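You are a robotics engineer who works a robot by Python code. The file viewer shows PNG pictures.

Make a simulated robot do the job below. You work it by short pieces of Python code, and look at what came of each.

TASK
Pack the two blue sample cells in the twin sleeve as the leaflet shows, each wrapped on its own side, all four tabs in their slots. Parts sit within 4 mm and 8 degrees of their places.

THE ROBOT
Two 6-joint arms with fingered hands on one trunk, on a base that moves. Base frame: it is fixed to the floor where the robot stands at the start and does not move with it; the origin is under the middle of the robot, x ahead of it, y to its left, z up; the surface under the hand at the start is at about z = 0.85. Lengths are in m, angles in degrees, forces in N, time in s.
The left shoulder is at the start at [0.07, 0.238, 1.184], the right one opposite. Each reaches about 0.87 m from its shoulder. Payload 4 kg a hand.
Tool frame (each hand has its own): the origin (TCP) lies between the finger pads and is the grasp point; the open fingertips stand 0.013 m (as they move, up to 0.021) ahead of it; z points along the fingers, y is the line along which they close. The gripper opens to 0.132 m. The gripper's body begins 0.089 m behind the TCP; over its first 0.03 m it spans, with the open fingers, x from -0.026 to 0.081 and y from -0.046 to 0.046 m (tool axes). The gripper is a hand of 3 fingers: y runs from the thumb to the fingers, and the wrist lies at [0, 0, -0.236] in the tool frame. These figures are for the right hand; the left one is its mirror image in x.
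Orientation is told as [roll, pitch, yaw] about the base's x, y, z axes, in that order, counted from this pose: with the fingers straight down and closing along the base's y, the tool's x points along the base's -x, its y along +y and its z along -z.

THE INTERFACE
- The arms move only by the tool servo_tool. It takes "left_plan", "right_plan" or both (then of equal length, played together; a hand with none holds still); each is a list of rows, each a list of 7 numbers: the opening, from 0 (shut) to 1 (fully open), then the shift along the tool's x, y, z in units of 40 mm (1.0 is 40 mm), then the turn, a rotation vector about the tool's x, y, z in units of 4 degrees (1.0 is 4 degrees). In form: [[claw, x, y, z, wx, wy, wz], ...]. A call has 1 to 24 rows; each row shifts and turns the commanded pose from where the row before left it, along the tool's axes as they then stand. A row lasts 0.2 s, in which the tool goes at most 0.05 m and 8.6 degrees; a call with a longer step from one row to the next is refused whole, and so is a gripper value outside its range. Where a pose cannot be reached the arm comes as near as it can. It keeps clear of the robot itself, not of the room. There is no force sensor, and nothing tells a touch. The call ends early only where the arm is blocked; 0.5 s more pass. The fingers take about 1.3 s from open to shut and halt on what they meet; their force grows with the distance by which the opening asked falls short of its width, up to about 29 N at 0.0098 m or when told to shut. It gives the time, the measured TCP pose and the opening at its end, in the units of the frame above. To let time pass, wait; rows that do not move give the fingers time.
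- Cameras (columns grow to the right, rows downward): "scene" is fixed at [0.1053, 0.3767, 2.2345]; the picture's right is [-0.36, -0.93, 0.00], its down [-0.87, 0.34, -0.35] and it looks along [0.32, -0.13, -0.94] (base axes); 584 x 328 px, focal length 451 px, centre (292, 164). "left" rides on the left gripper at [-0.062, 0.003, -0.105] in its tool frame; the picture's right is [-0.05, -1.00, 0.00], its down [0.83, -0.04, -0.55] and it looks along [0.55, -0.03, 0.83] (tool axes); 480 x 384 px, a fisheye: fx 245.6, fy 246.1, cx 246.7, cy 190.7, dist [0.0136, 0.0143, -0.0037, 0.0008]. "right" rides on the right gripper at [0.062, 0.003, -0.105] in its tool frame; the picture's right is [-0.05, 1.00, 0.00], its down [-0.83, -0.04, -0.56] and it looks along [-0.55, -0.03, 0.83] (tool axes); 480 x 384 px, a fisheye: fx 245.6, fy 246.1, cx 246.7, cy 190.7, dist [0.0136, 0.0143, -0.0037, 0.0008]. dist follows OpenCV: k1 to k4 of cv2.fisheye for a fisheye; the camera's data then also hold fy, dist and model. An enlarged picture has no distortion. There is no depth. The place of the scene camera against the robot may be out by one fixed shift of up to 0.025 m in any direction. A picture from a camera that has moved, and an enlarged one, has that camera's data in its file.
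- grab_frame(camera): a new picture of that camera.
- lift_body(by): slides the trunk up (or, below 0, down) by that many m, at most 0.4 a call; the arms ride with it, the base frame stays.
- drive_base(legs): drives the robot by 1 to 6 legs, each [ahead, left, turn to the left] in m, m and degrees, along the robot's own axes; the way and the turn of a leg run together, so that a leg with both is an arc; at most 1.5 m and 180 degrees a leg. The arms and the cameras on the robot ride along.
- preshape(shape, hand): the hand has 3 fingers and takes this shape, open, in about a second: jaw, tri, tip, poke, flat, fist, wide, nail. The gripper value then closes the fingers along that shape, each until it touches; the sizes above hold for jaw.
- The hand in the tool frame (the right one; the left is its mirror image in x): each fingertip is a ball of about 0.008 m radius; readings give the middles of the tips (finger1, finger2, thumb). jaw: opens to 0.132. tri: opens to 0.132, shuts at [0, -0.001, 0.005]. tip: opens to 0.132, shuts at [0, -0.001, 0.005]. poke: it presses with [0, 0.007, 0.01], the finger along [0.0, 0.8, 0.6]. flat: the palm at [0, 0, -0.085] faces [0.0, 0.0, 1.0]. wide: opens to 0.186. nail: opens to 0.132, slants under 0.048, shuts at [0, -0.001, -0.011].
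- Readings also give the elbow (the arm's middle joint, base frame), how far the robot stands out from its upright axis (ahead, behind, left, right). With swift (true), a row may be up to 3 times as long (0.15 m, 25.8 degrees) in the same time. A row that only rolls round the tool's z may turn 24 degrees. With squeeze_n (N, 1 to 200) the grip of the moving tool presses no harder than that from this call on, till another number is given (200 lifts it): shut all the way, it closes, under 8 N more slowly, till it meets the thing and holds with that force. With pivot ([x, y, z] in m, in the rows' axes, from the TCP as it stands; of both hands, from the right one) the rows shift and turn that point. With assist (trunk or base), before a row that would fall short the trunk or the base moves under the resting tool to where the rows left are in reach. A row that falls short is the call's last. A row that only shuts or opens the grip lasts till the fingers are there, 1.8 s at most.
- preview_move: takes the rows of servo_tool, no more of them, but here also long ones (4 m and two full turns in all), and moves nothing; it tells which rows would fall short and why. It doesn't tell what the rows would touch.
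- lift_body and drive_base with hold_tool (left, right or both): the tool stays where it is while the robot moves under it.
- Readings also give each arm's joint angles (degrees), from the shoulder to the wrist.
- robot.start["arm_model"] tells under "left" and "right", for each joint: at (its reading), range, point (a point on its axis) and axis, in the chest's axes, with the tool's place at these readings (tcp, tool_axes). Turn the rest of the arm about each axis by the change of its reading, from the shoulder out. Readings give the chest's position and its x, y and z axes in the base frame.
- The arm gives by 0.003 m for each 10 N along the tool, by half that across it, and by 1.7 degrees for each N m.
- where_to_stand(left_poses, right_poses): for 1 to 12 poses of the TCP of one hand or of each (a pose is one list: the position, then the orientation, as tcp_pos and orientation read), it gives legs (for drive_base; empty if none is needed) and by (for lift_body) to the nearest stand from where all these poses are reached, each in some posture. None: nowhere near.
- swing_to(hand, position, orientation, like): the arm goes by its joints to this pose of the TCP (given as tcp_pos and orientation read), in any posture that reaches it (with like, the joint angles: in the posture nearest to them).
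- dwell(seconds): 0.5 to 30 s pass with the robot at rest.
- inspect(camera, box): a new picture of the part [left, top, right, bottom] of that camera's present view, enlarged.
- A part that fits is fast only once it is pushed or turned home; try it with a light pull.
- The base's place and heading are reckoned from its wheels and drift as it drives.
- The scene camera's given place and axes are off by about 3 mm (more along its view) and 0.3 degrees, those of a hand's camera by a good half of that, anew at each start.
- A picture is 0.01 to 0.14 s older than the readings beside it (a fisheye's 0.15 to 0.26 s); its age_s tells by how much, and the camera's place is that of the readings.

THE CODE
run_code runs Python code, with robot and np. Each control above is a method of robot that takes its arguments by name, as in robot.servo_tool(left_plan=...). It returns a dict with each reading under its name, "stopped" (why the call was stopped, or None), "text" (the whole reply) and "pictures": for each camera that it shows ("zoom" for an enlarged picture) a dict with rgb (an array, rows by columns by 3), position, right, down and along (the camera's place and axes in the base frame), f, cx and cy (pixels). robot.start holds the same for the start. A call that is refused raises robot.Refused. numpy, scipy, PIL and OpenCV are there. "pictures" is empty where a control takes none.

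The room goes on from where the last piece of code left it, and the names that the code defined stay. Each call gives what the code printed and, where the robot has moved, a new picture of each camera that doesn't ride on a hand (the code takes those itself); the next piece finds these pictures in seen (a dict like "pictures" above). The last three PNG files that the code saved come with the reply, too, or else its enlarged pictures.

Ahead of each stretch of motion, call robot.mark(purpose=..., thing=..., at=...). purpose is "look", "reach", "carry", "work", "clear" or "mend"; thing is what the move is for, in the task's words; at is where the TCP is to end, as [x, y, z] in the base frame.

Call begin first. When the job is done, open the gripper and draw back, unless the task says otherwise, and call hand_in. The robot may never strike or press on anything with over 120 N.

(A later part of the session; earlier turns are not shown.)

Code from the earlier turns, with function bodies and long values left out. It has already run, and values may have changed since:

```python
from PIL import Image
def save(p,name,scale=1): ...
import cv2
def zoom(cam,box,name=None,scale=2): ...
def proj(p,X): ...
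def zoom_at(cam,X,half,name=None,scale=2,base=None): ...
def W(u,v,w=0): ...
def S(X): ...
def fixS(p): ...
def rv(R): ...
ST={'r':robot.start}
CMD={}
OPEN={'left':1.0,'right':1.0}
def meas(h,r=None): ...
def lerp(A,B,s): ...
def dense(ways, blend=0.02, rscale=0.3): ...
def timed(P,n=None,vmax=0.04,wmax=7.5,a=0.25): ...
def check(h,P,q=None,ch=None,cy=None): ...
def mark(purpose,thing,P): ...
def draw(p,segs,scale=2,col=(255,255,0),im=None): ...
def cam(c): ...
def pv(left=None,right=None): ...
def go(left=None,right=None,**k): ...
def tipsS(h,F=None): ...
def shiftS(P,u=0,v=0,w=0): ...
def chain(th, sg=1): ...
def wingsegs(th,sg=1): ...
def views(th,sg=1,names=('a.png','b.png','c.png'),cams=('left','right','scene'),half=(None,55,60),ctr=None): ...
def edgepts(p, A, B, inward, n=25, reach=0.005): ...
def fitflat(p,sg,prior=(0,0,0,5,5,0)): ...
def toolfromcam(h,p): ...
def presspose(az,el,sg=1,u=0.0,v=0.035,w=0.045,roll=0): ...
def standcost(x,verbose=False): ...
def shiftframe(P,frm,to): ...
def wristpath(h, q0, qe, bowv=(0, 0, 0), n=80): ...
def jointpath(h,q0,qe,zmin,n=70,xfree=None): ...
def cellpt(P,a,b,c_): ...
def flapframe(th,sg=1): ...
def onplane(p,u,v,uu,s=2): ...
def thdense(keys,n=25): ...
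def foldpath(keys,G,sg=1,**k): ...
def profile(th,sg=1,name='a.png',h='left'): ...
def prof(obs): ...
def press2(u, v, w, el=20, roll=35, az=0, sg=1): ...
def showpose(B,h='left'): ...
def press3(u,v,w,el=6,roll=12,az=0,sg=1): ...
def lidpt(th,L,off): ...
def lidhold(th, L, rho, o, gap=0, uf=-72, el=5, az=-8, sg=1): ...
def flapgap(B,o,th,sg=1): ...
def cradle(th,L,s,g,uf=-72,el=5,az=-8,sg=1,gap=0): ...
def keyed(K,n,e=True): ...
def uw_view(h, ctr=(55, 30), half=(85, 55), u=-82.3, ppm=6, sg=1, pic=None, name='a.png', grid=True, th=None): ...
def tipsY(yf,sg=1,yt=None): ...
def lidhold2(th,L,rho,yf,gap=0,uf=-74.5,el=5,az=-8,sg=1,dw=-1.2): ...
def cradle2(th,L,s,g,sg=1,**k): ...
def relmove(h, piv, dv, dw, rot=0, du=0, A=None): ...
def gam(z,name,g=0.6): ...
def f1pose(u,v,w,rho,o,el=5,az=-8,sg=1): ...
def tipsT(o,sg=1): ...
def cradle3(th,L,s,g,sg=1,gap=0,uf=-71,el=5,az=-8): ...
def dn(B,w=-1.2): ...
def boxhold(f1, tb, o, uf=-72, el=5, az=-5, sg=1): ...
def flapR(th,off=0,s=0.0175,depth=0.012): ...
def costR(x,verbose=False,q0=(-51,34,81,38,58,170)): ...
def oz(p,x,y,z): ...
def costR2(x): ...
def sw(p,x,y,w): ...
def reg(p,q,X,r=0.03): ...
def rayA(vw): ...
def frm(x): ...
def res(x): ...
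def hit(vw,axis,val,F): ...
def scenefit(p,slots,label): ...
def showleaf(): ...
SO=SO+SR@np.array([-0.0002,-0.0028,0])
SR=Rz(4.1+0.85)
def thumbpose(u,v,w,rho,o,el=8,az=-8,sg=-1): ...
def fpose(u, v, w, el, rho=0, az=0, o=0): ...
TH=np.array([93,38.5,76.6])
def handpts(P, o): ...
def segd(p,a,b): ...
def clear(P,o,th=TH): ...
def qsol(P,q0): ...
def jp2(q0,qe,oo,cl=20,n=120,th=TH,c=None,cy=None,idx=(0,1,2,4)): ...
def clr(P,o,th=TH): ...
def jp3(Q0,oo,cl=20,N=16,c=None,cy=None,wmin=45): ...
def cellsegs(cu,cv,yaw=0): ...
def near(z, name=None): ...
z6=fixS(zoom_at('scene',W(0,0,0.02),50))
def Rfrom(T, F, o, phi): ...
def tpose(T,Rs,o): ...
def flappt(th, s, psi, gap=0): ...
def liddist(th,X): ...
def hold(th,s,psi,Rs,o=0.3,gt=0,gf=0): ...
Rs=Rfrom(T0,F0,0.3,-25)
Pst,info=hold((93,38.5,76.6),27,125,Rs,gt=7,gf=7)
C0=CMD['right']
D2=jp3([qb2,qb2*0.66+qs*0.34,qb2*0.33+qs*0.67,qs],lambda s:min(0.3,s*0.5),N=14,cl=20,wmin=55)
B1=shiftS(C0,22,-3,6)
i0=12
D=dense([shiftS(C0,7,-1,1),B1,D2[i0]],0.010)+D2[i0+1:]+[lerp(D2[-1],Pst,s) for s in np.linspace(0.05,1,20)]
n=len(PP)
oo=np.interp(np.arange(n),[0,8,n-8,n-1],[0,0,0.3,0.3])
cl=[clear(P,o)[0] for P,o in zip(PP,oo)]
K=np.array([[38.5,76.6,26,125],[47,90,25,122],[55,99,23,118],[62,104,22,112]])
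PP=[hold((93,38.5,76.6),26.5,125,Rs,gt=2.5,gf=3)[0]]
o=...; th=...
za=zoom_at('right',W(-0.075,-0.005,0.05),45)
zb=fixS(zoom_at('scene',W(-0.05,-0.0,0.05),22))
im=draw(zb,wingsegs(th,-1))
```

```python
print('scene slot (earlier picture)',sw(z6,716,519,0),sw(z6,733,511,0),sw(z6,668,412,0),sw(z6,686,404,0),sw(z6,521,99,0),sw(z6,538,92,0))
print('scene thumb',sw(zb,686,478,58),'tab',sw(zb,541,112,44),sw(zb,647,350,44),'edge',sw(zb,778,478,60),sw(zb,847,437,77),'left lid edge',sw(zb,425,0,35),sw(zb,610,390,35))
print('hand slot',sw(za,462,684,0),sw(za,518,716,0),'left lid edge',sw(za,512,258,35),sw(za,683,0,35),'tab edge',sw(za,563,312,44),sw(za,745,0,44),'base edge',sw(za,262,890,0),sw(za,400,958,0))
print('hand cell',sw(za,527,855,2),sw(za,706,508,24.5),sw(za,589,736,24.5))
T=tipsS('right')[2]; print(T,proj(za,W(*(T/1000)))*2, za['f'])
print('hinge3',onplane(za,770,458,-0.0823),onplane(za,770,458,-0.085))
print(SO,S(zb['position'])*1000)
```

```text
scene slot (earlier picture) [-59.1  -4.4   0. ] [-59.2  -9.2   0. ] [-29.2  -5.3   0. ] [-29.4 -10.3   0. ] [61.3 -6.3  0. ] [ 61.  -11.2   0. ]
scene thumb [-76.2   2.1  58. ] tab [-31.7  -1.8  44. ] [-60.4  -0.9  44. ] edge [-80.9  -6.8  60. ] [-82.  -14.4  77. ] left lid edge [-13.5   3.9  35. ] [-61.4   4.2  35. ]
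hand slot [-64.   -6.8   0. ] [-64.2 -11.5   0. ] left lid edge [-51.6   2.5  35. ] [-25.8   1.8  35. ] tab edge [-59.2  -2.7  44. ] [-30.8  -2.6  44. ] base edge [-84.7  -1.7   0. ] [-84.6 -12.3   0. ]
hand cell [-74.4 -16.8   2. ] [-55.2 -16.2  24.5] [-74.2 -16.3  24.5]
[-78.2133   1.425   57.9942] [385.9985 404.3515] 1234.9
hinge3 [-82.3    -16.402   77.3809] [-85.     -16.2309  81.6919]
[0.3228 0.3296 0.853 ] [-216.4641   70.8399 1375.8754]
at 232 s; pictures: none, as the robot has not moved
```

```python
OFF=np.array([1.8,4.4,0.])
def H(lid,flap,s,psi,off=None,t1=94.5):
    P,info=hold((t1,lid-t1,flap-lid),s,psi,Rs); return shiftS(P,*(-(OFF if off is None else off))),info
P,info=H(155,250,22,112); print(info,(P[0]-CMD['right'][0])@SR*1000,np.degrees(rv(P[1]@CMD['right'][1].T)))
K=np.array([[155,250,22,112],[158,258,21,100],[161.5,265,20,75],[164.5,270,19,48]])
PP=[]
for k in keyed(K,7):
    P,info=H(*k); PP.append(P); print(np.round(k,1),info)
Q=check('right',PP)
```

```text
[ 20.  -77.3   2.8  61.3 -60.  -50.9  71.5  68.6] [-1.8    -0.7759  1.7748] [1.1161 0.0967 0.    ]
[155.8 252.3  21.7 109.9] [ 19.4 -77.6   2.6  59.6 -60.3 -51.   70.5  68. ]
[156.9 255.4  21.3 105.3] [ 18.4 -78.3   2.4  57.3 -61.  -51.1  69.   67.1]
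[158.4 258.8  20.9  98.1] [ 17.3 -79.3   2.2  54.4 -62.  -51.   67.2  66.3]
[160.  262.3  20.4  86.5] [ 16.  -81.    2.   51.2 -63.7 -50.9  65.2  65.4]
[161.8 265.5  19.9  72.9] [ 14.9 -82.9   1.6  48.1 -65.6 -51.   63.1  64.3]
[163.3 268.1  19.4  59.4] [ 14.1 -84.7   0.8  45.4 -67.4 -51.6  61.1  62.9]
[164.5 270.   19.   48. ] [ 13.7 -86.   -0.2  43.4 -68.7 -52.5  59.5  61.5]
right n 7 min margin 7 at 0 [-41.  15. 130. -10. -28.  89.] end [-42.  10. 129. -13. -27.  82.] max dq 2.0 err 0.0000
at 232 s; pictures: none, as the robot has not moved
```

```python
def look2(th,ctr=(-0.075,-0.003,0.03)):
    za=zoom_at('right',W(*ctr),45); Image.fromarray((255*(cv2.resize(za['rgb'],None,fx=2,fy=2,interpolation=cv2.INTER_CUBIC)/255.)**0.55).astype(np.uint8)).save('a.png')
    zb=fixS(zoom_at('scene',W(-0.05,-0.0,0.05),22)); Image.fromarray((255*(cv2.resize(zb['rgb'],None,fx=2,fy=2,interpolation=cv2.INTER_CUBIC)/255.)**0.55).astype(np.uint8)).save('b.png')
    print(np.round(tipsS('right'),1).tolist(),ST['r']['right_fingertips'],'cam',np.round(S(za['position'])*1000)); return za,zb
r=go(right=PP)
za,zb=look2(th,(-0.075,-0.003,0.04)); save(cam('right'),'c.png',2)
```

```text
t 234.1 stopped: None chest [-0.2214, 0.4427, 1.327]
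  right [0.2418 0.2954 0.9127] [43.7, 48.9, -115.3] w 0.039 err mm [-2.8  0.7  1.5] deg [ 0.2 -0.2 -0. ] q [-42.  10. 129. -14. -27.  83.]
[[-64.4, -42.7, 78.0], [-72.8, -56.0, 61.5], [-90.1, -2.7, 44.9]] [[0.0113, 0.028, 0.0061], [-0.0115, 0.0283, 0.0051], [0.0005, -0.0289, 0.0044]] cam [-152.   -8.  158.]
at 234 s; pictures: scene, a.png, b.png, c.png
```

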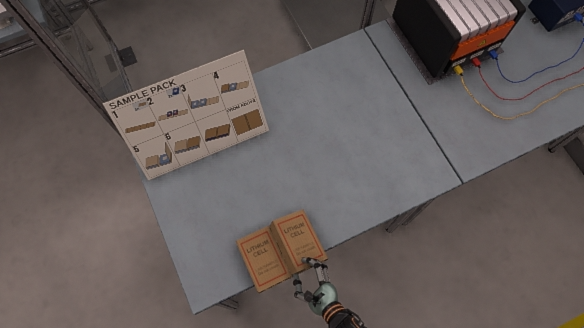

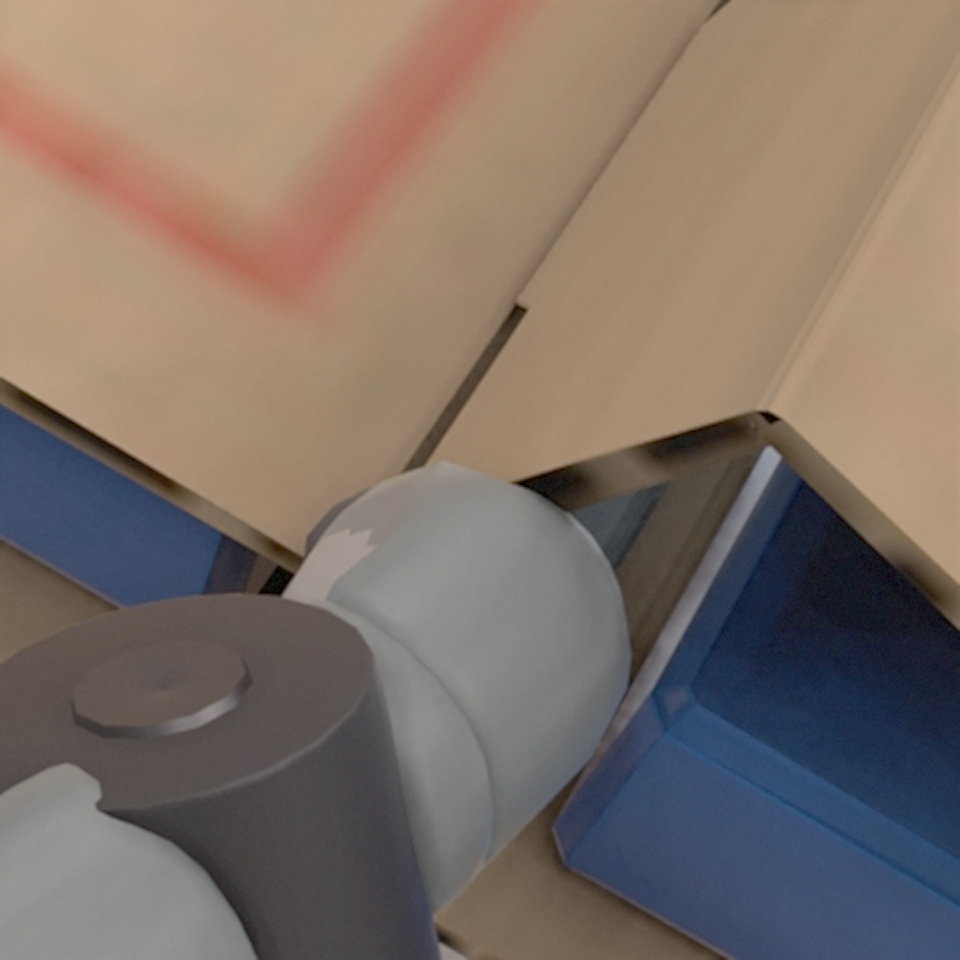

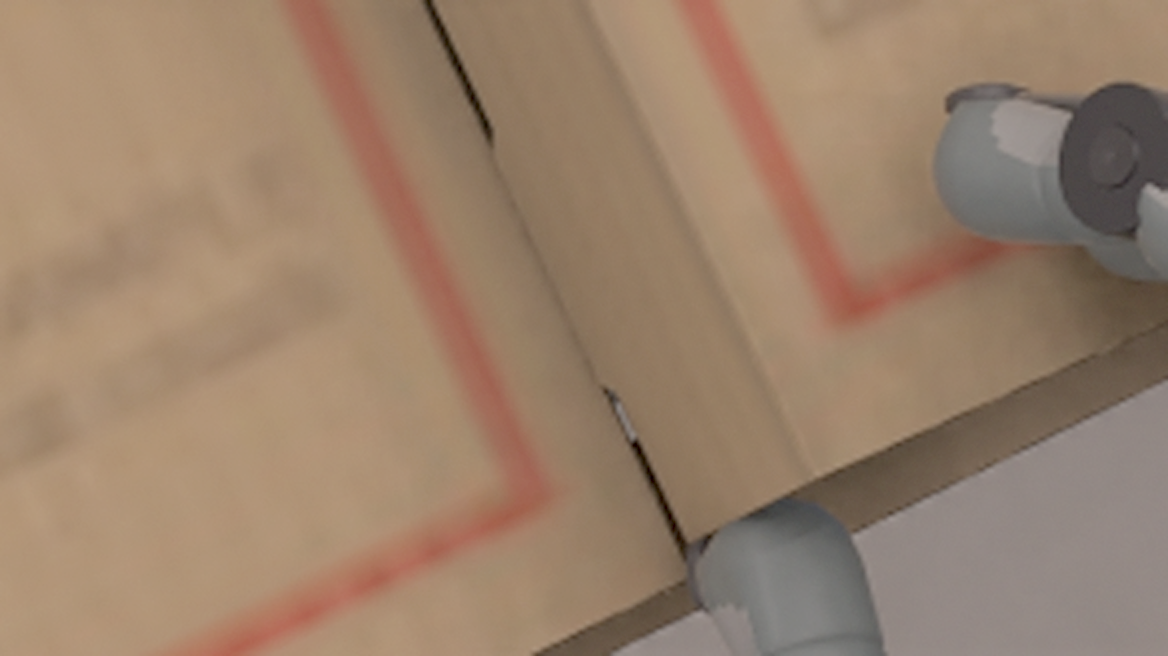

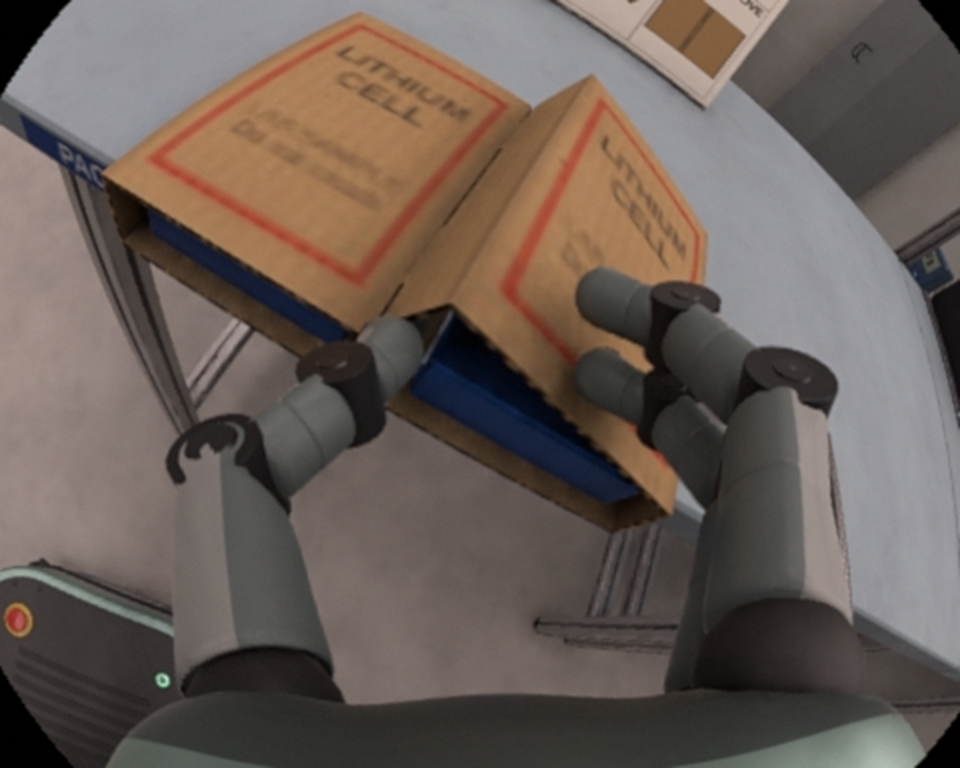

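```python
print('cell',sw(za,553,828,2),sw(za,665,705,24.5),'left lid edge',sw(za,405,470,35),sw(za,715,10,35),'near edge of left lid',sw(za,0,378,35),sw(za,300,555,35))
print('hinge3',onplane(za,768,418,-0.0823),onplane(za,768,418,-0.085))
print('scene thumb',sw(zb,783,570,44),'flap edge',sw(zb,690,545,32),sw(zb,818,472,63),'left lid corner',sw(zb,690,578,35))
print(ST['r']['robot x, y, heading'],ST['r']['text'])
```

```text
cell [-71.9 -16.4   2. ] [-71.8 -17.6  24.5] left lid edge [-73.3   3.   35. ] [-28.4   2.8  35. ] near edge of left lid [-81.7  23.6  35. ] [-81.8   5.1  35. ]
hinge3 [-82.3    -12.2266  68.8327] [-85.     -12.0592  72.2959]
scene thumb [-88.3  -3.8  44. ] flap edge [-80.2   3.5  32. ] [-82.5 -10.8  63. ] left lid corner [-83.7   5.3  35. ]
[-0.2199, 0.445, 17.1] clock: 234.1
left_tcp_pos: [-0.0062, 0.8088, 0.9025]
left_orientation: [-25.4, 83.6, 174.1]
left_grip_width: 0.1112
left_shape: jaw
left_fingertips: [[-0.0121, 0.064, 0.0049], [0.0121, 0.0648, 0.0047], [0.0002, -0.066, 0.0035]]
left_joint angles: [-55.0, 9.6, 0.0, 112.6, 20.9, 27.6, -104.9]
left_elbow: [-0.4711, 0.671, 1.1224]
right_tcp_pos: [0.2418, 0.2954, 0.9127]
right_orientation: [43.7, 48.9, -115.3]
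right_grip_width: 0.039
right_shape: jaw
right_fingertips: [[0.0113, 0.028, 0.0061], [-0.0115, 0.0283, 0.0051], [0.0005, -0.0289, 0.0044]]
right_joint angles: [-42.4, 9.9, 0.0, 129.2, -13.8, -26.8, 83.1]
right_elbow: [-0.2484, 0.1253, 1.0748]
right joints allow a turn about the tool's z of: [90.0, -250.0]
trunk travel left (down, up): [-0.773, 0.167]
robot x, y, heading: [-0.2199, 0.445, 17.1]
stands out: [0.426, 0.265, 0.363, 0.348]
chest position: [-0.2214, 0.4427, 1.327]
chest axes: [[0.9548, 0.2972, 0.0006], [-0.2972, 0.9548, -0.0002], [-0.0007, 0.0, 1.0]]
at 234 s; pictures: none, as the robot has not moved
```

```python
print('tab tip',onplane(za,520,307,-0.059),'flap end',onplane(za,420,470,-0.0788))
def gsave(z,name,g=0.55,k=2): Image.fromarray((255*(cv2.resize(z['rgb'],None,fx=k,fy=k,interpolation=cv2.INTER_CUBIC)/255.)**g).astype(np.uint8)).save(name)
z1_=zoom_at('right',W(-0.064,0.002,0.035),22); gsave(z1_,'a.png')
z2_=zoom_at('right',W(0.02,0.002,0.035),40); gsave(z2_,'b.png')
f=uw_view('right',ctr=(0,45),half=(30,35),u=-81.8,ppm=13,sg=-1,name='c.png')
```

```text
tab tip [-59.       2.6299  35.2764] flap end [-78.8      1.4805  44.3223]
at 234 s; pictures: a.png, b.png, c.png
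```

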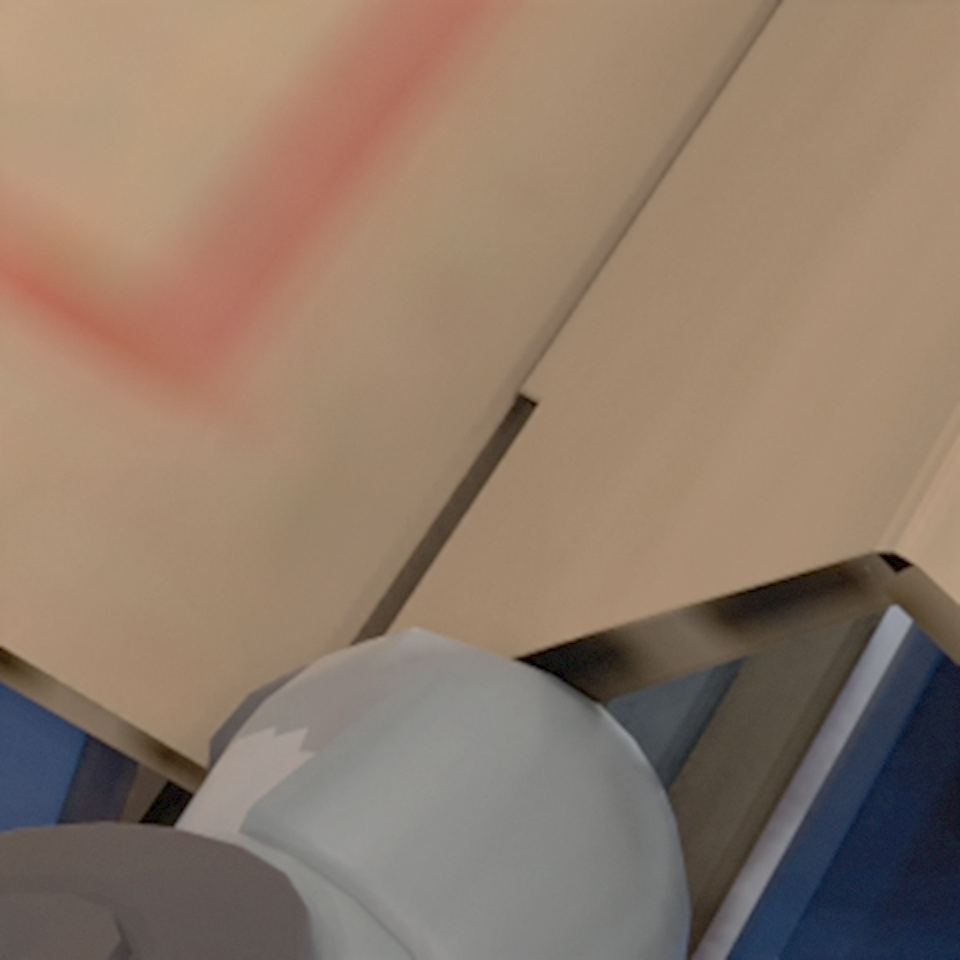

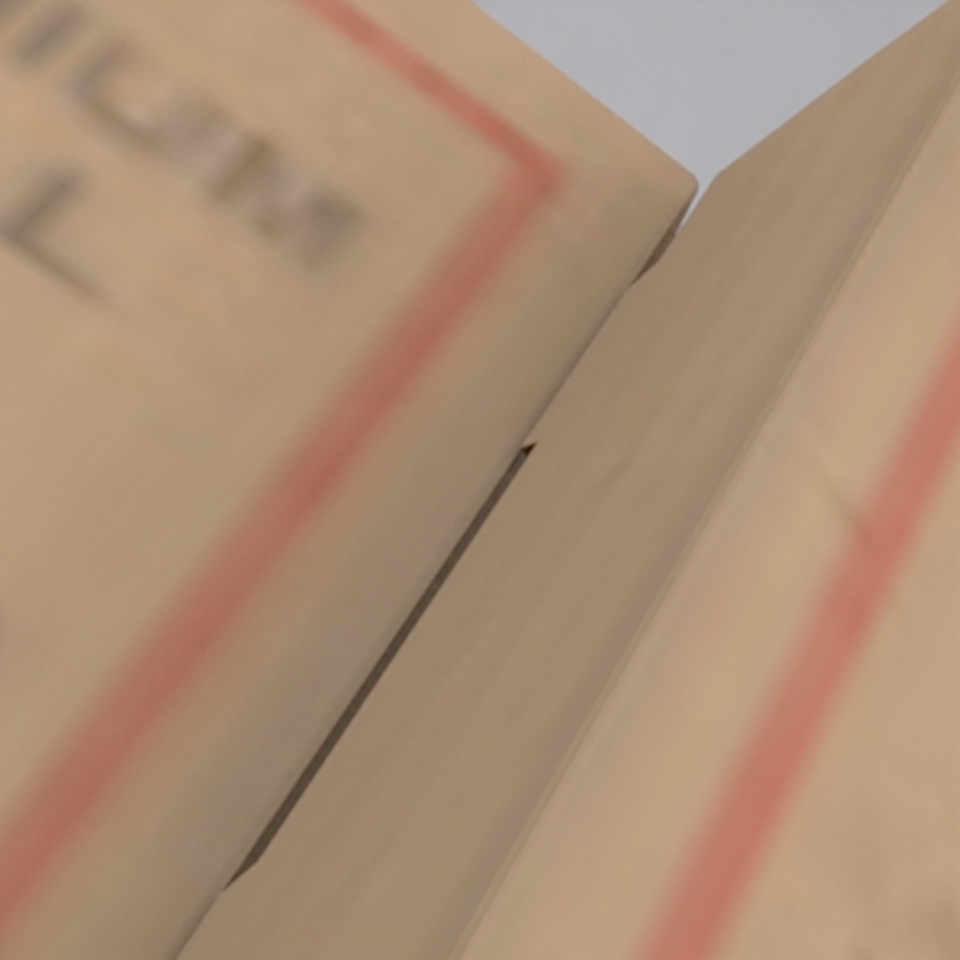

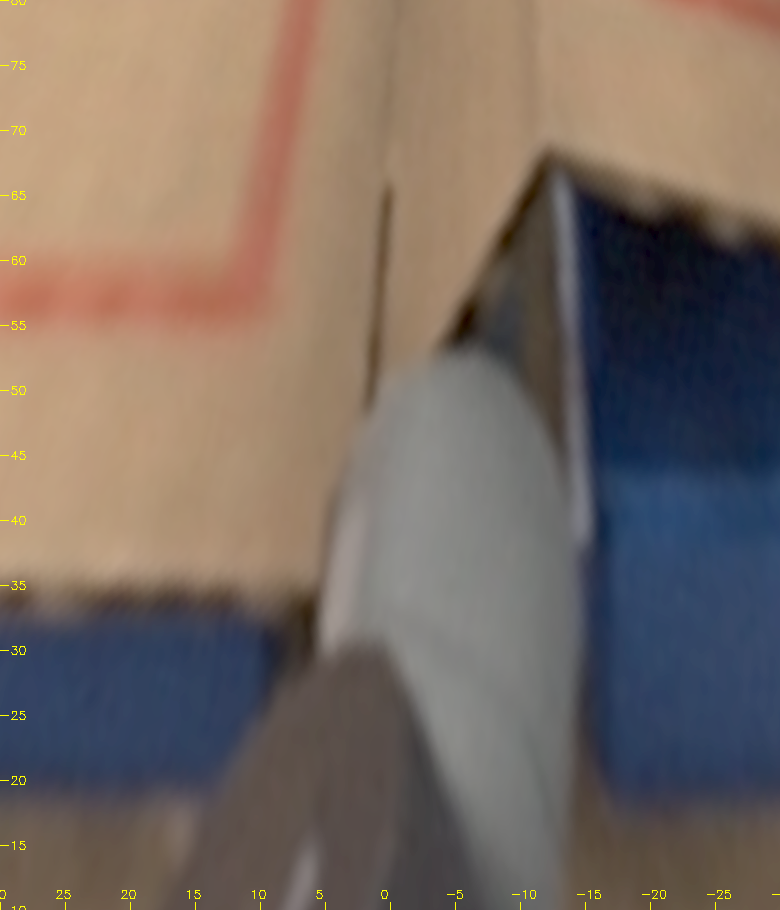

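```python
pm,Rm=meas('right'); tp=[pm+Rm@np.array(t) for t in ST['r']['right_fingertips']]
zt=zoom('right',[160,110,340,230]); k=2; im=(255*(cv2.resize(zt['rgb'],None,fx=k,fy=k,interpolation=cv2.INTER_CUBIC)/255.)**0.55).astype(np.uint8)
for X in tp:
    x,y=proj(zt,X)*k; d=(X-zt['position'])@zt['along']; cv2.circle(im,(int(x),int(y)),int(0.008/d*zt['f']*k),(255,255,0),1,cv2.LINE_AA)
Image.fromarray(im).save('a.png')
zs=fixS(zoom_at('scene',W(-0.075,-0.03,0.05),22)); im=(255*(cv2.resize(zs['rgb'],None,fx=k,fy=k,interpolation=cv2.INTER_CUBIC)/255.)**0.55).astype(np.uint8)
for X in tp:
    x,y=proj(zs,X)*k; d=(X-zs['position'])@zs['along']; cv2.circle(im,(int(x),int(y)),int(0.008/d*zs['f']*k),(255,255,0),1,cv2.LINE_AA)
Image.fromarray(im).save('b.png')
```

```text
at 234 s; pictures: a.png, b.png
```

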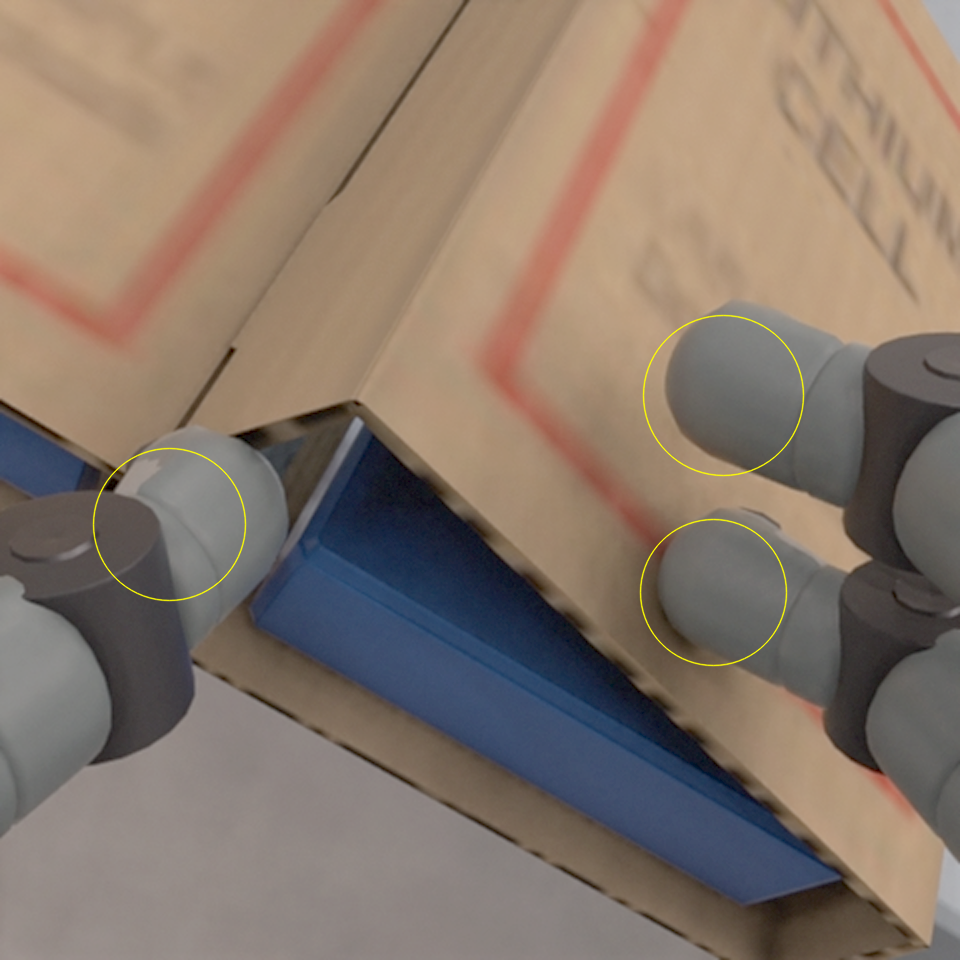

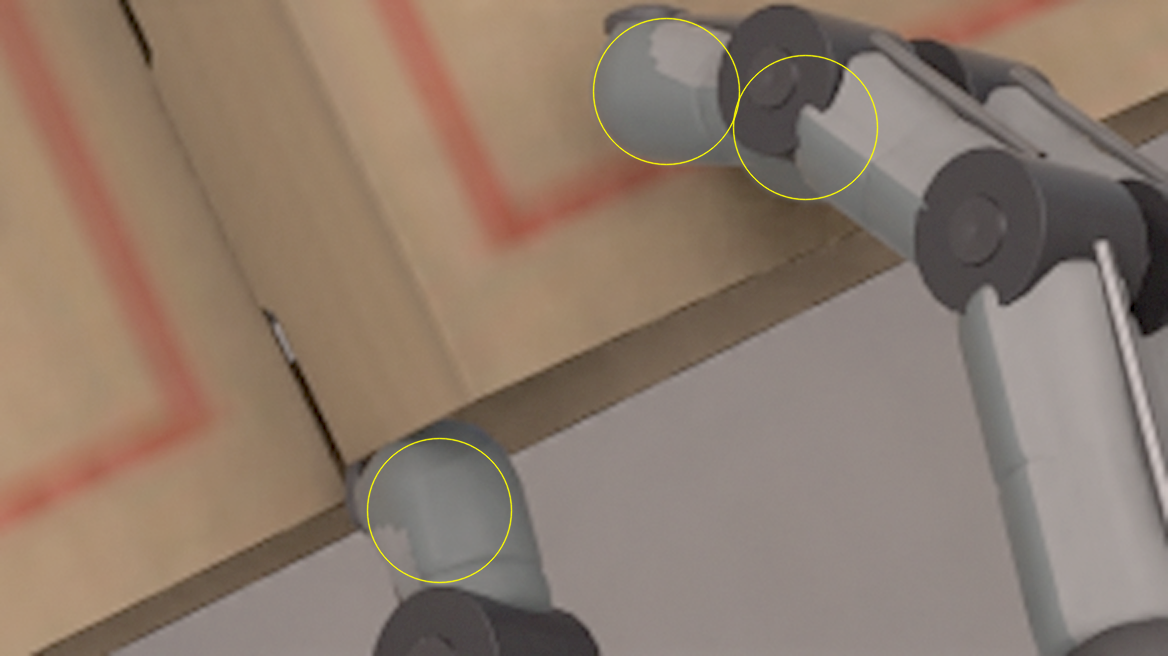

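```python
def flappt(th,s,psi,gap=0,R=9):
    c_=chain(th,1)*1000; a=np.radians(np.sum(th)); d=np.array([np.cos(a),np.sin(a)]); n=np.array([d[1],-d[0]]); ps=np.radians(min(psi,90))
    q=c_[2]+s*d+(1.25+R*np.sin(ps)+gap)*n; return np.array([-(82.3-3*s/34.1)-R*np.cos(ps)+max(0,psi-90)*0.14,-q[0],q[1]])
def cmdthumb(P=None): P=P or CMD['right']; return np.round(S(P[0]+P[1]@tipsT(OPEN['right'],-1)[2])*1000,1)
Pa,info=H(161,248,21,28,off=np.array([-1.8,2.7,0.3])); print(info,cmdthumb(),cmdthumb(Pa),np.degrees(rv(Pa[1]@CMD['right'][1].T)))
C0=CMD['right']
PP=[shiftS(lerp(C0,Pa,0.3),-1.5,0,0.7),shiftS(lerp(C0,Pa,0.75),-2.2,0,0.4),shiftS(Pa,-1.5,0,0),shiftS(Pa,0.8,0,0),shiftS(Pa,2.3,0,0)]
print([cmdthumb(P).tolist() for P in PP])
mark('mend','right flap',PP[-1]); r=go(right=PP)
zb0=zb; za,zb=look2(th,(-0.075,-0.003,0.04)); print(reg(zb0,zb,(-0.06,0.025,0.035),0.012))
```

```text
[ 16.6 -88.4   3.7  51.1 -71.1 -49.4  64.5  66.5] [-87.8  -4.6  43.4] [-86.6   1.   50.8] [2.9242 0.2533 0.    ]
[[-88.9, -2.9, 46.3], [-89.1, -0.4, 49.4], [-88.1, 1.0, 50.8], [-85.8, 1.0, 50.8], [-84.3, 1.0, 50.8]]
t 235.7 stopped: None chest [-0.2218, 0.4425, 1.327]
  right [0.2438 0.2986 0.9182] [41.3, 51.0, -117.2] w 0.0391 err mm [-3.8 -1.2  0.8] deg [-0.1 -0.  -0.1] q [-42.  11. 130. -11. -27.  84.]
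[[-62.1, -40.5, 82.7], [-71.7, -52.7, 64.6], [-89.3, 1.0, 50.8]] [[0.0113, 0.028, 0.0061], [-0.0125, 0.0271, 0.0046], [-0.0005, -0.0298, 0.0035]] cam [-150.   -8.  165.]
(array([0.01, 0.09]), -0.27, 0.983)
at 236 s; pictures: scene, a.png, b.png
```

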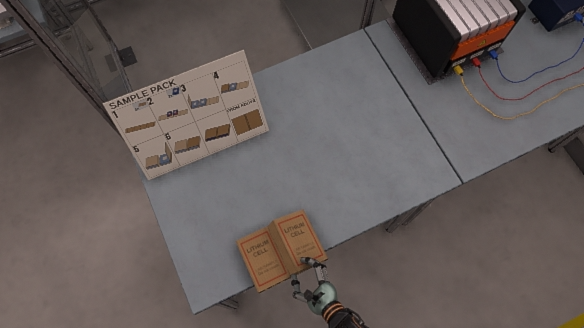

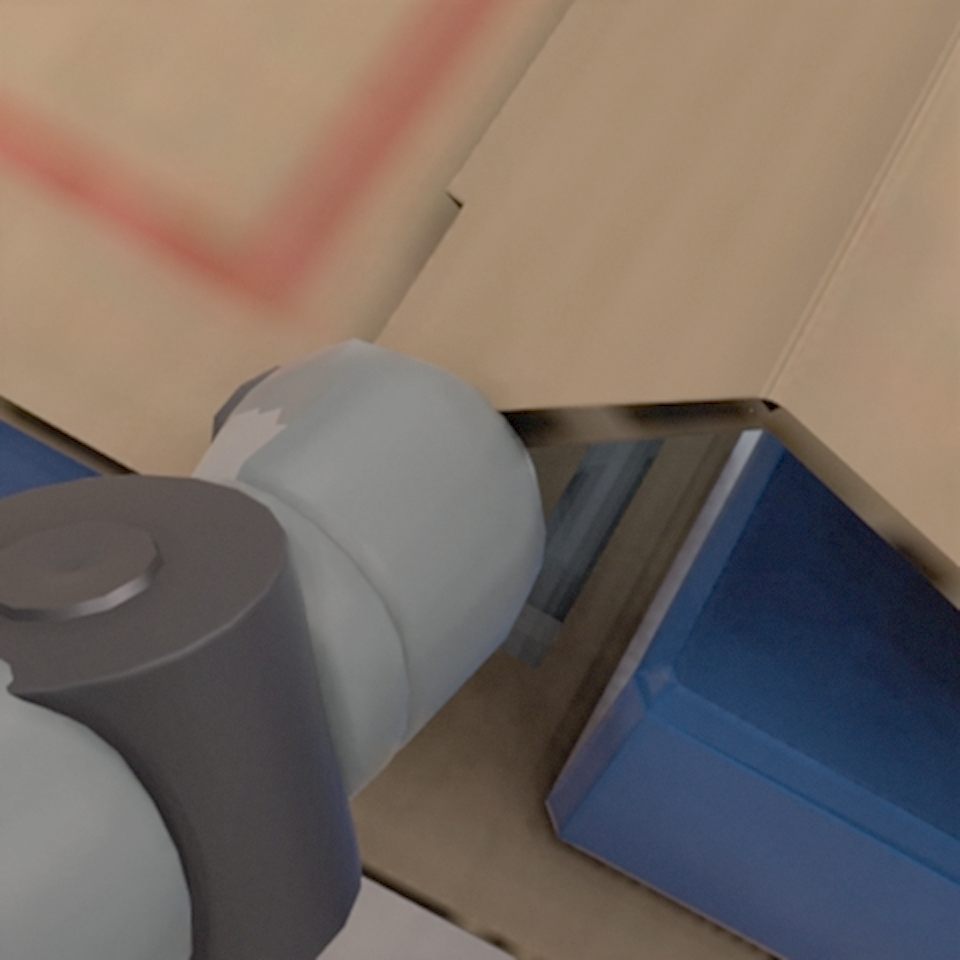

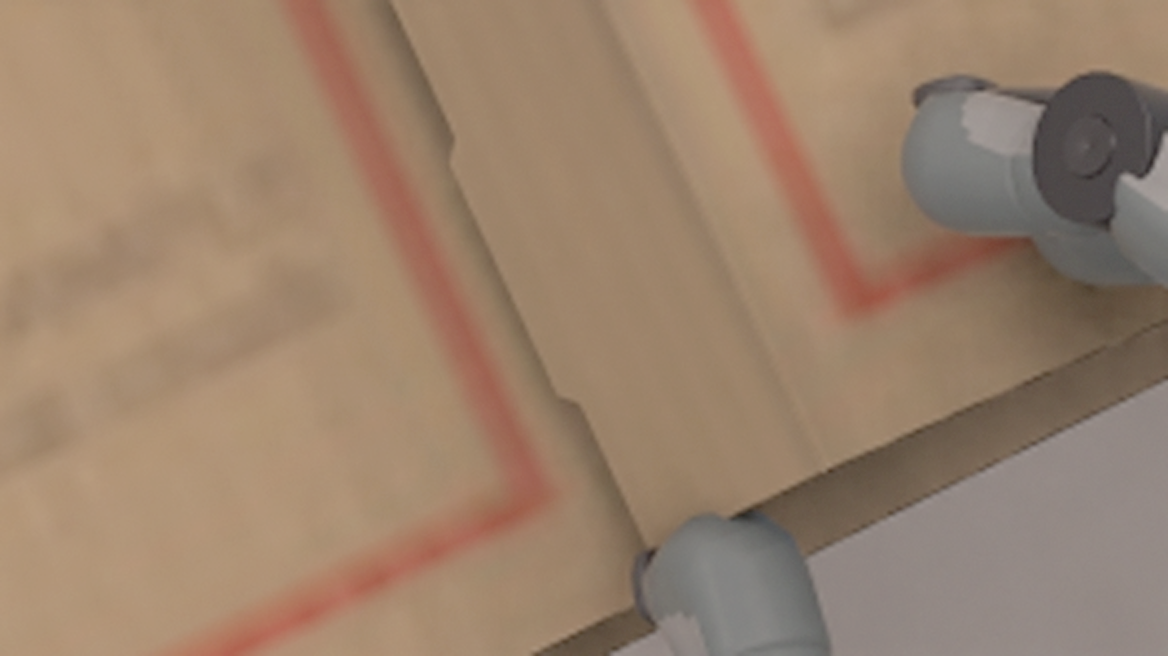

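```python
print('cell',sw(za,548,803,2),'near edge of left lid',sw(za,0,395,35),sw(za,135,470,35))
ue=sw(za,135,470,35)[0]
print('hinge3',onplane(za,768,407,ue/1000),'tab',onplane(za,447,191,(ue+22.8)/1000),'edge at thumb',onplane(za,510,428,(ue+1.5)/1000))
print('scene tab',sw(zb,555,397,39),'hinge3',sw(zb,826,470,71),'thumb',sw(zb,738,590,51))
for lid,flap,s in [(159.3,236.5,22),(159.3,236.5,24),(160,237,22)]:
    P,info=H(lid,flap,s,9,off=np.array([-4.1,4.0,0.3])); print(info,cmdthumb(P),np.round(np.degrees(rv(P[1]@CMD['right'][1].T)),1))
print(cmdthumb())
```

```text
cell [-73.  -15.8   2. ] near edge of left lid [-82.6  24.   35. ] [-82.6  15.5  35. ]
hinge3 [-82.6    -12.8197  71.2665] tab [-59.8      8.6948  42.3564] edge at thumb [-81.1     -2.4165  56.2432]
scene tab [-59.9  10.2  39. ] hinge3 [-83.5 -11.2  71. ] thumb [-88.7   1.9  51. ]
[ 18.1 -89.3   4.   54.6 -72.  -49.3  66.7  67.5] [-85.2   0.   54.3] [ 1.5  0.1 -0. ]
[ 15.6 -89.1   5.1  53.  -71.8 -47.7  67.3  69.3] [-85.    1.1  52.7] [-1.  -0.1 -0. ]
[ 17.4 -89.3   4.3  53.3 -72.  -48.9  65.9  67.5] [-85.2   0.3  53. ] [0.8 0.1 0. ]
[-84.3   1.   50.8]
at 236 s; pictures: none, as the robot has not moved
```

```python
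def HK(lid,flap,f,s=23.3): return H(lid,flap,s,9,off=np.array([-4.7-0.8*f,4.0+1.5*f,2.3]))
P0,info=HK(159.3,236.5,0); print(info,cmdthumb(P0),cmdthumb())
K=np.array([[159.3,236.5,0],[159.3,246,.55],[159.8,253,.9],[162,258,1]])
PP=[]
for k in keyed(K,6):
    P,info=HK(*k); PP.append(P); print(np.round(k,1),info,cmdthumb(P))
mark('work','right lid and flap',PP[-1]); r=go(right=PP)
za,zb=look2(th,(-0.075,-0.003,0.04)); print(reg(zb0,zb,(-0.06,0.025,0.035),0.012))
```

```text
[ 16.5 -89.1   4.7  53.5 -71.8 -48.3  67.1  68.6] [-84.4   0.7  51.2] [-84.3   1.   50.8]
[159.3 239.6   0.2] [ 16.  -89.1   3.7  52.7 -71.8 -49.2  66.7  67.7] [-84.3  -0.6  50.4]
[159.3 243.8   0.4] [ 15.4 -89.1   2.3  51.8 -71.8 -50.4  66.2  66.3] [-84.1  -2.3  49.5]
[159.4 248.5   0.7] [ 15.  -89.1   0.7  50.7 -71.8 -51.9  65.6  64.7] [-83.9  -4.3  48.4]
[159.8 253.    0.9] [ 14.3 -89.1  -0.6  49.2 -71.8 -53.1  64.6  63.2] [-83.7  -6.   46.9]
[160.8 256.1   1. ] [ 13.3 -89.1  -1.2  46.9 -71.8 -53.4  63.4  62.3] [-83.7  -6.7  44.6]
[162. 258.   1.] [ 12.1 -89.1  -1.2  44.6 -71.8 -53.1  62.1  62. ] [-83.6  -6.7  42.3]
t 237.3 stopped: None chest [-0.2219, 0.4434, 1.3273]
  right [0.2456 0.2935 0.912 ] [44.6, 47.2, -114.3] w 0.0392 err mm [-3.3  0.2  1.3] deg [0.  0.1 0.3] q [-42.  10. 129. -14. -28.  82.]
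[[-60.6, -44.2, 77.7], [-69.2, -58.5, 61.2], [-86.9, -5.8, 42.7]] [[0.0113, 0.028, 0.0061], [-0.0121, 0.0283, 0.0051], [-0.0003, -0.029, 0.0046]] cam [-151.   -7.  157.]
(array([ 0.32, -0.16]), 0.08, 0.997)
at 237 s; pictures: scene, a.png, b.png
```

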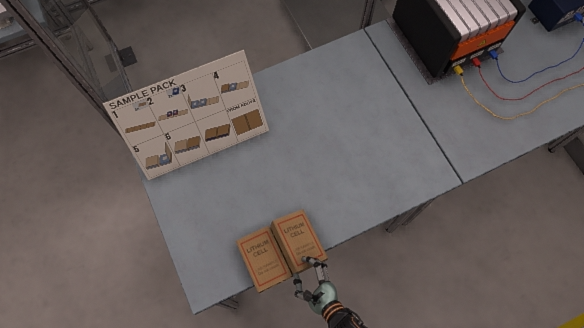

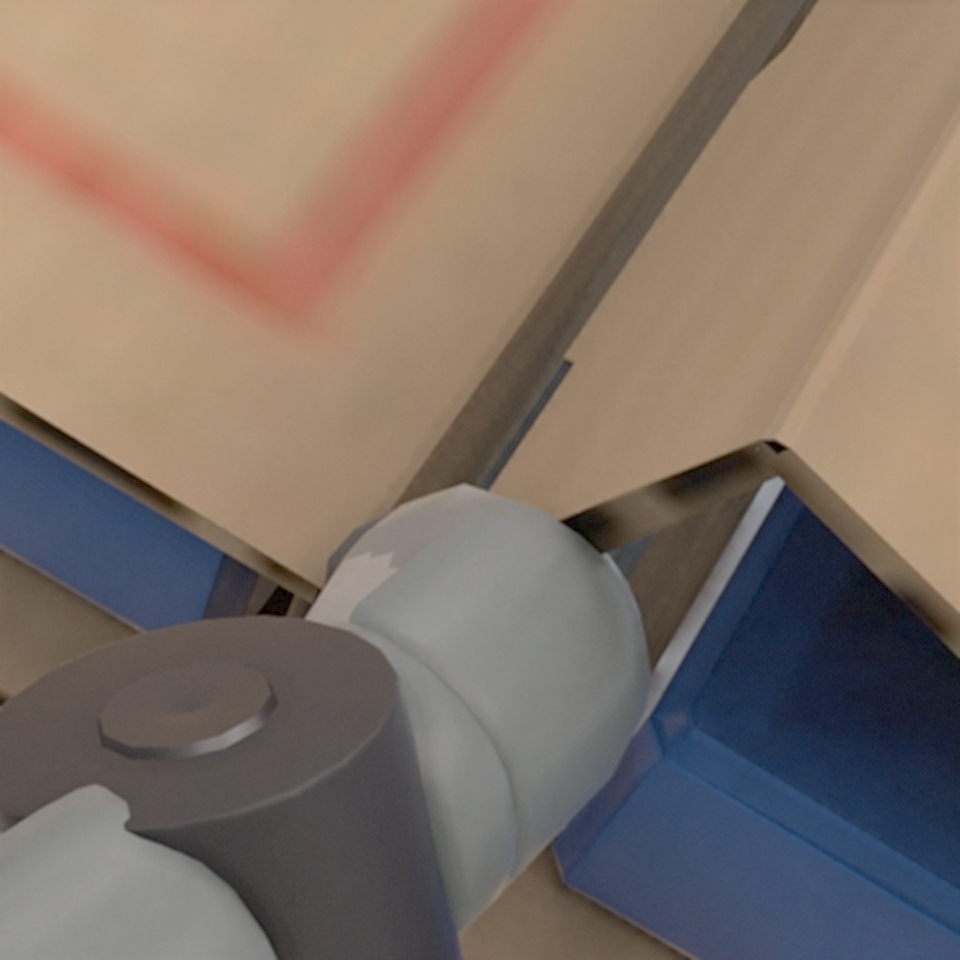

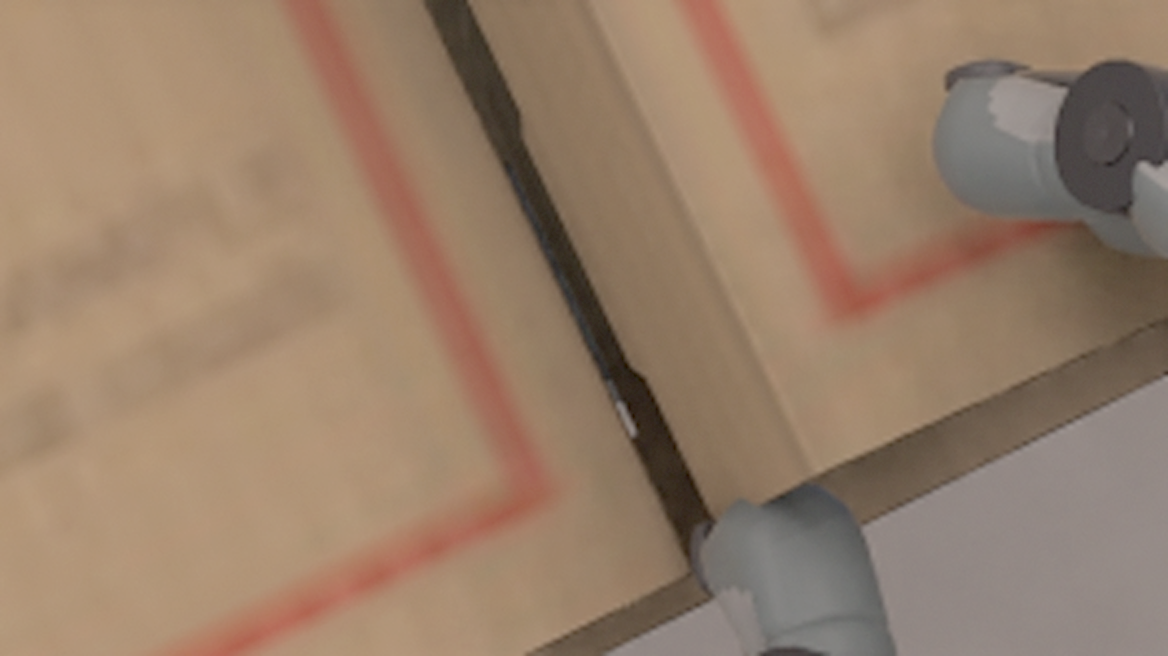

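```python
print('scene tab',sw(zb,632,372,30),'hinge3',sw(zb,818,470,66),'thumb',sw(zb,790,562,44),'nail',sw(zb,690,560,40),'left rim',sw(zb,690,578,35))
def HK(lid,flap,dv,s=23.3): return H(lid,flap,s,9,off=np.array([-5.5,5.5+dv,2.3]))
K=np.array([[162,258,0],[163.5,262,1.2],[166.7,266.5,1.5],[171,270,1.5],[175,271.5,1.5]])
PP=[]
for k in keyed(K,8):
    P,info=HK(*k); PP.append(P); print(np.round(k,1),info,cmdthumb(P))
Q=check('right',PP)
if pv(right=PP):
    r=go(right=PP)
    za,zb=look2(th,(-0.07,-0.003,0.015)); print(reg(zb0,zb,(-0.06,0.025,0.035),0.012))
    f=uw_view('right',ctr=(0,25),half=(30,30),u=-82.3,ppm=13,sg=-1,name='c.png')
```

```text
scene tab [-60.1   0.9  30. ] hinge3 [-82.6 -10.7  66. ] thumb [-87.9  -4.9  44. ] nail [-82.4   4.7  40. ] left rim [-83.7   5.3  35. ]
[162.6 259.8   0.7] [ 11.5 -89.1  -1.6  43.3 -71.8 -53.3  61.4  61.5] [-83.6  -7.8  41. ]
[163.5 262.    1.2] [ 10.6 -89.1  -2.   41.4 -71.8 -53.3  60.3  61. ] [-83.6  -8.7  39.1]
[164.9 264.3   1.4] [  9.2 -89.1  -2.2  38.7 -71.8 -53.1  58.9  60.6] [-83.6  -9.1  36.4]
[166.7 266.5   1.5] [  7.4 -89.1  -2.3  35.3 -71.8 -52.5  57.   60.5] [-83.6  -9.3  33. ]
[168.8 268.5   1.5] [  5.3 -89.1  -2.3  31.5 -71.8 -51.7  55.   60.5] [-83.6  -9.3  29.2]
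[171.  270.    1.5] [  3.1 -89.1  -2.2  27.4 -71.8 -50.6  52.8  60.8] [-83.6  -9.2  25.1]
[173.1 270.9   1.5] [  0.9 -89.1  -2.   23.4 -71.8 -49.4  50.6  61.3] [-83.6  -9.   21.1]
[175.  271.5   1.5] [ -0.9 -89.1  -1.9  20.  -71.8 -48.4  48.7  61.8] [-83.6  -8.9  17.7]
right n 8 min margin 8 at 0 [-40.  10. 128. -14. -29.  81.] end [-38.  -1. 125. -23. -28.  68.] max dq 2.0 err 0.0000
right every row is in reach
t 239.4 stopped: None chest [-0.2216, 0.4439, 1.3273]
  right [0.2459 0.2966 0.8923] [52.3, 35.7, -109.4] w 0.0388 err mm [-2.8  1.4  1.4] deg [0.2 0.2 0.1] q [-40.  -1. 126. -23. -28.  68.]
[[-60.1, -36.7, 60.9], [-68.7, -54.2, 47.9], [-86.2, -7.0, 18.2]] [[0.0113, 0.028, 0.0061], [-0.0121, 0.0283, 0.0051], [-0.0003, -0.029, 0.0046]] cam [-149.   17.  130.]
(array([ 1.33, -1.04]), 0.2, 0.971)
at 239 s; pictures: scene, a.png, b.png, c.png
```

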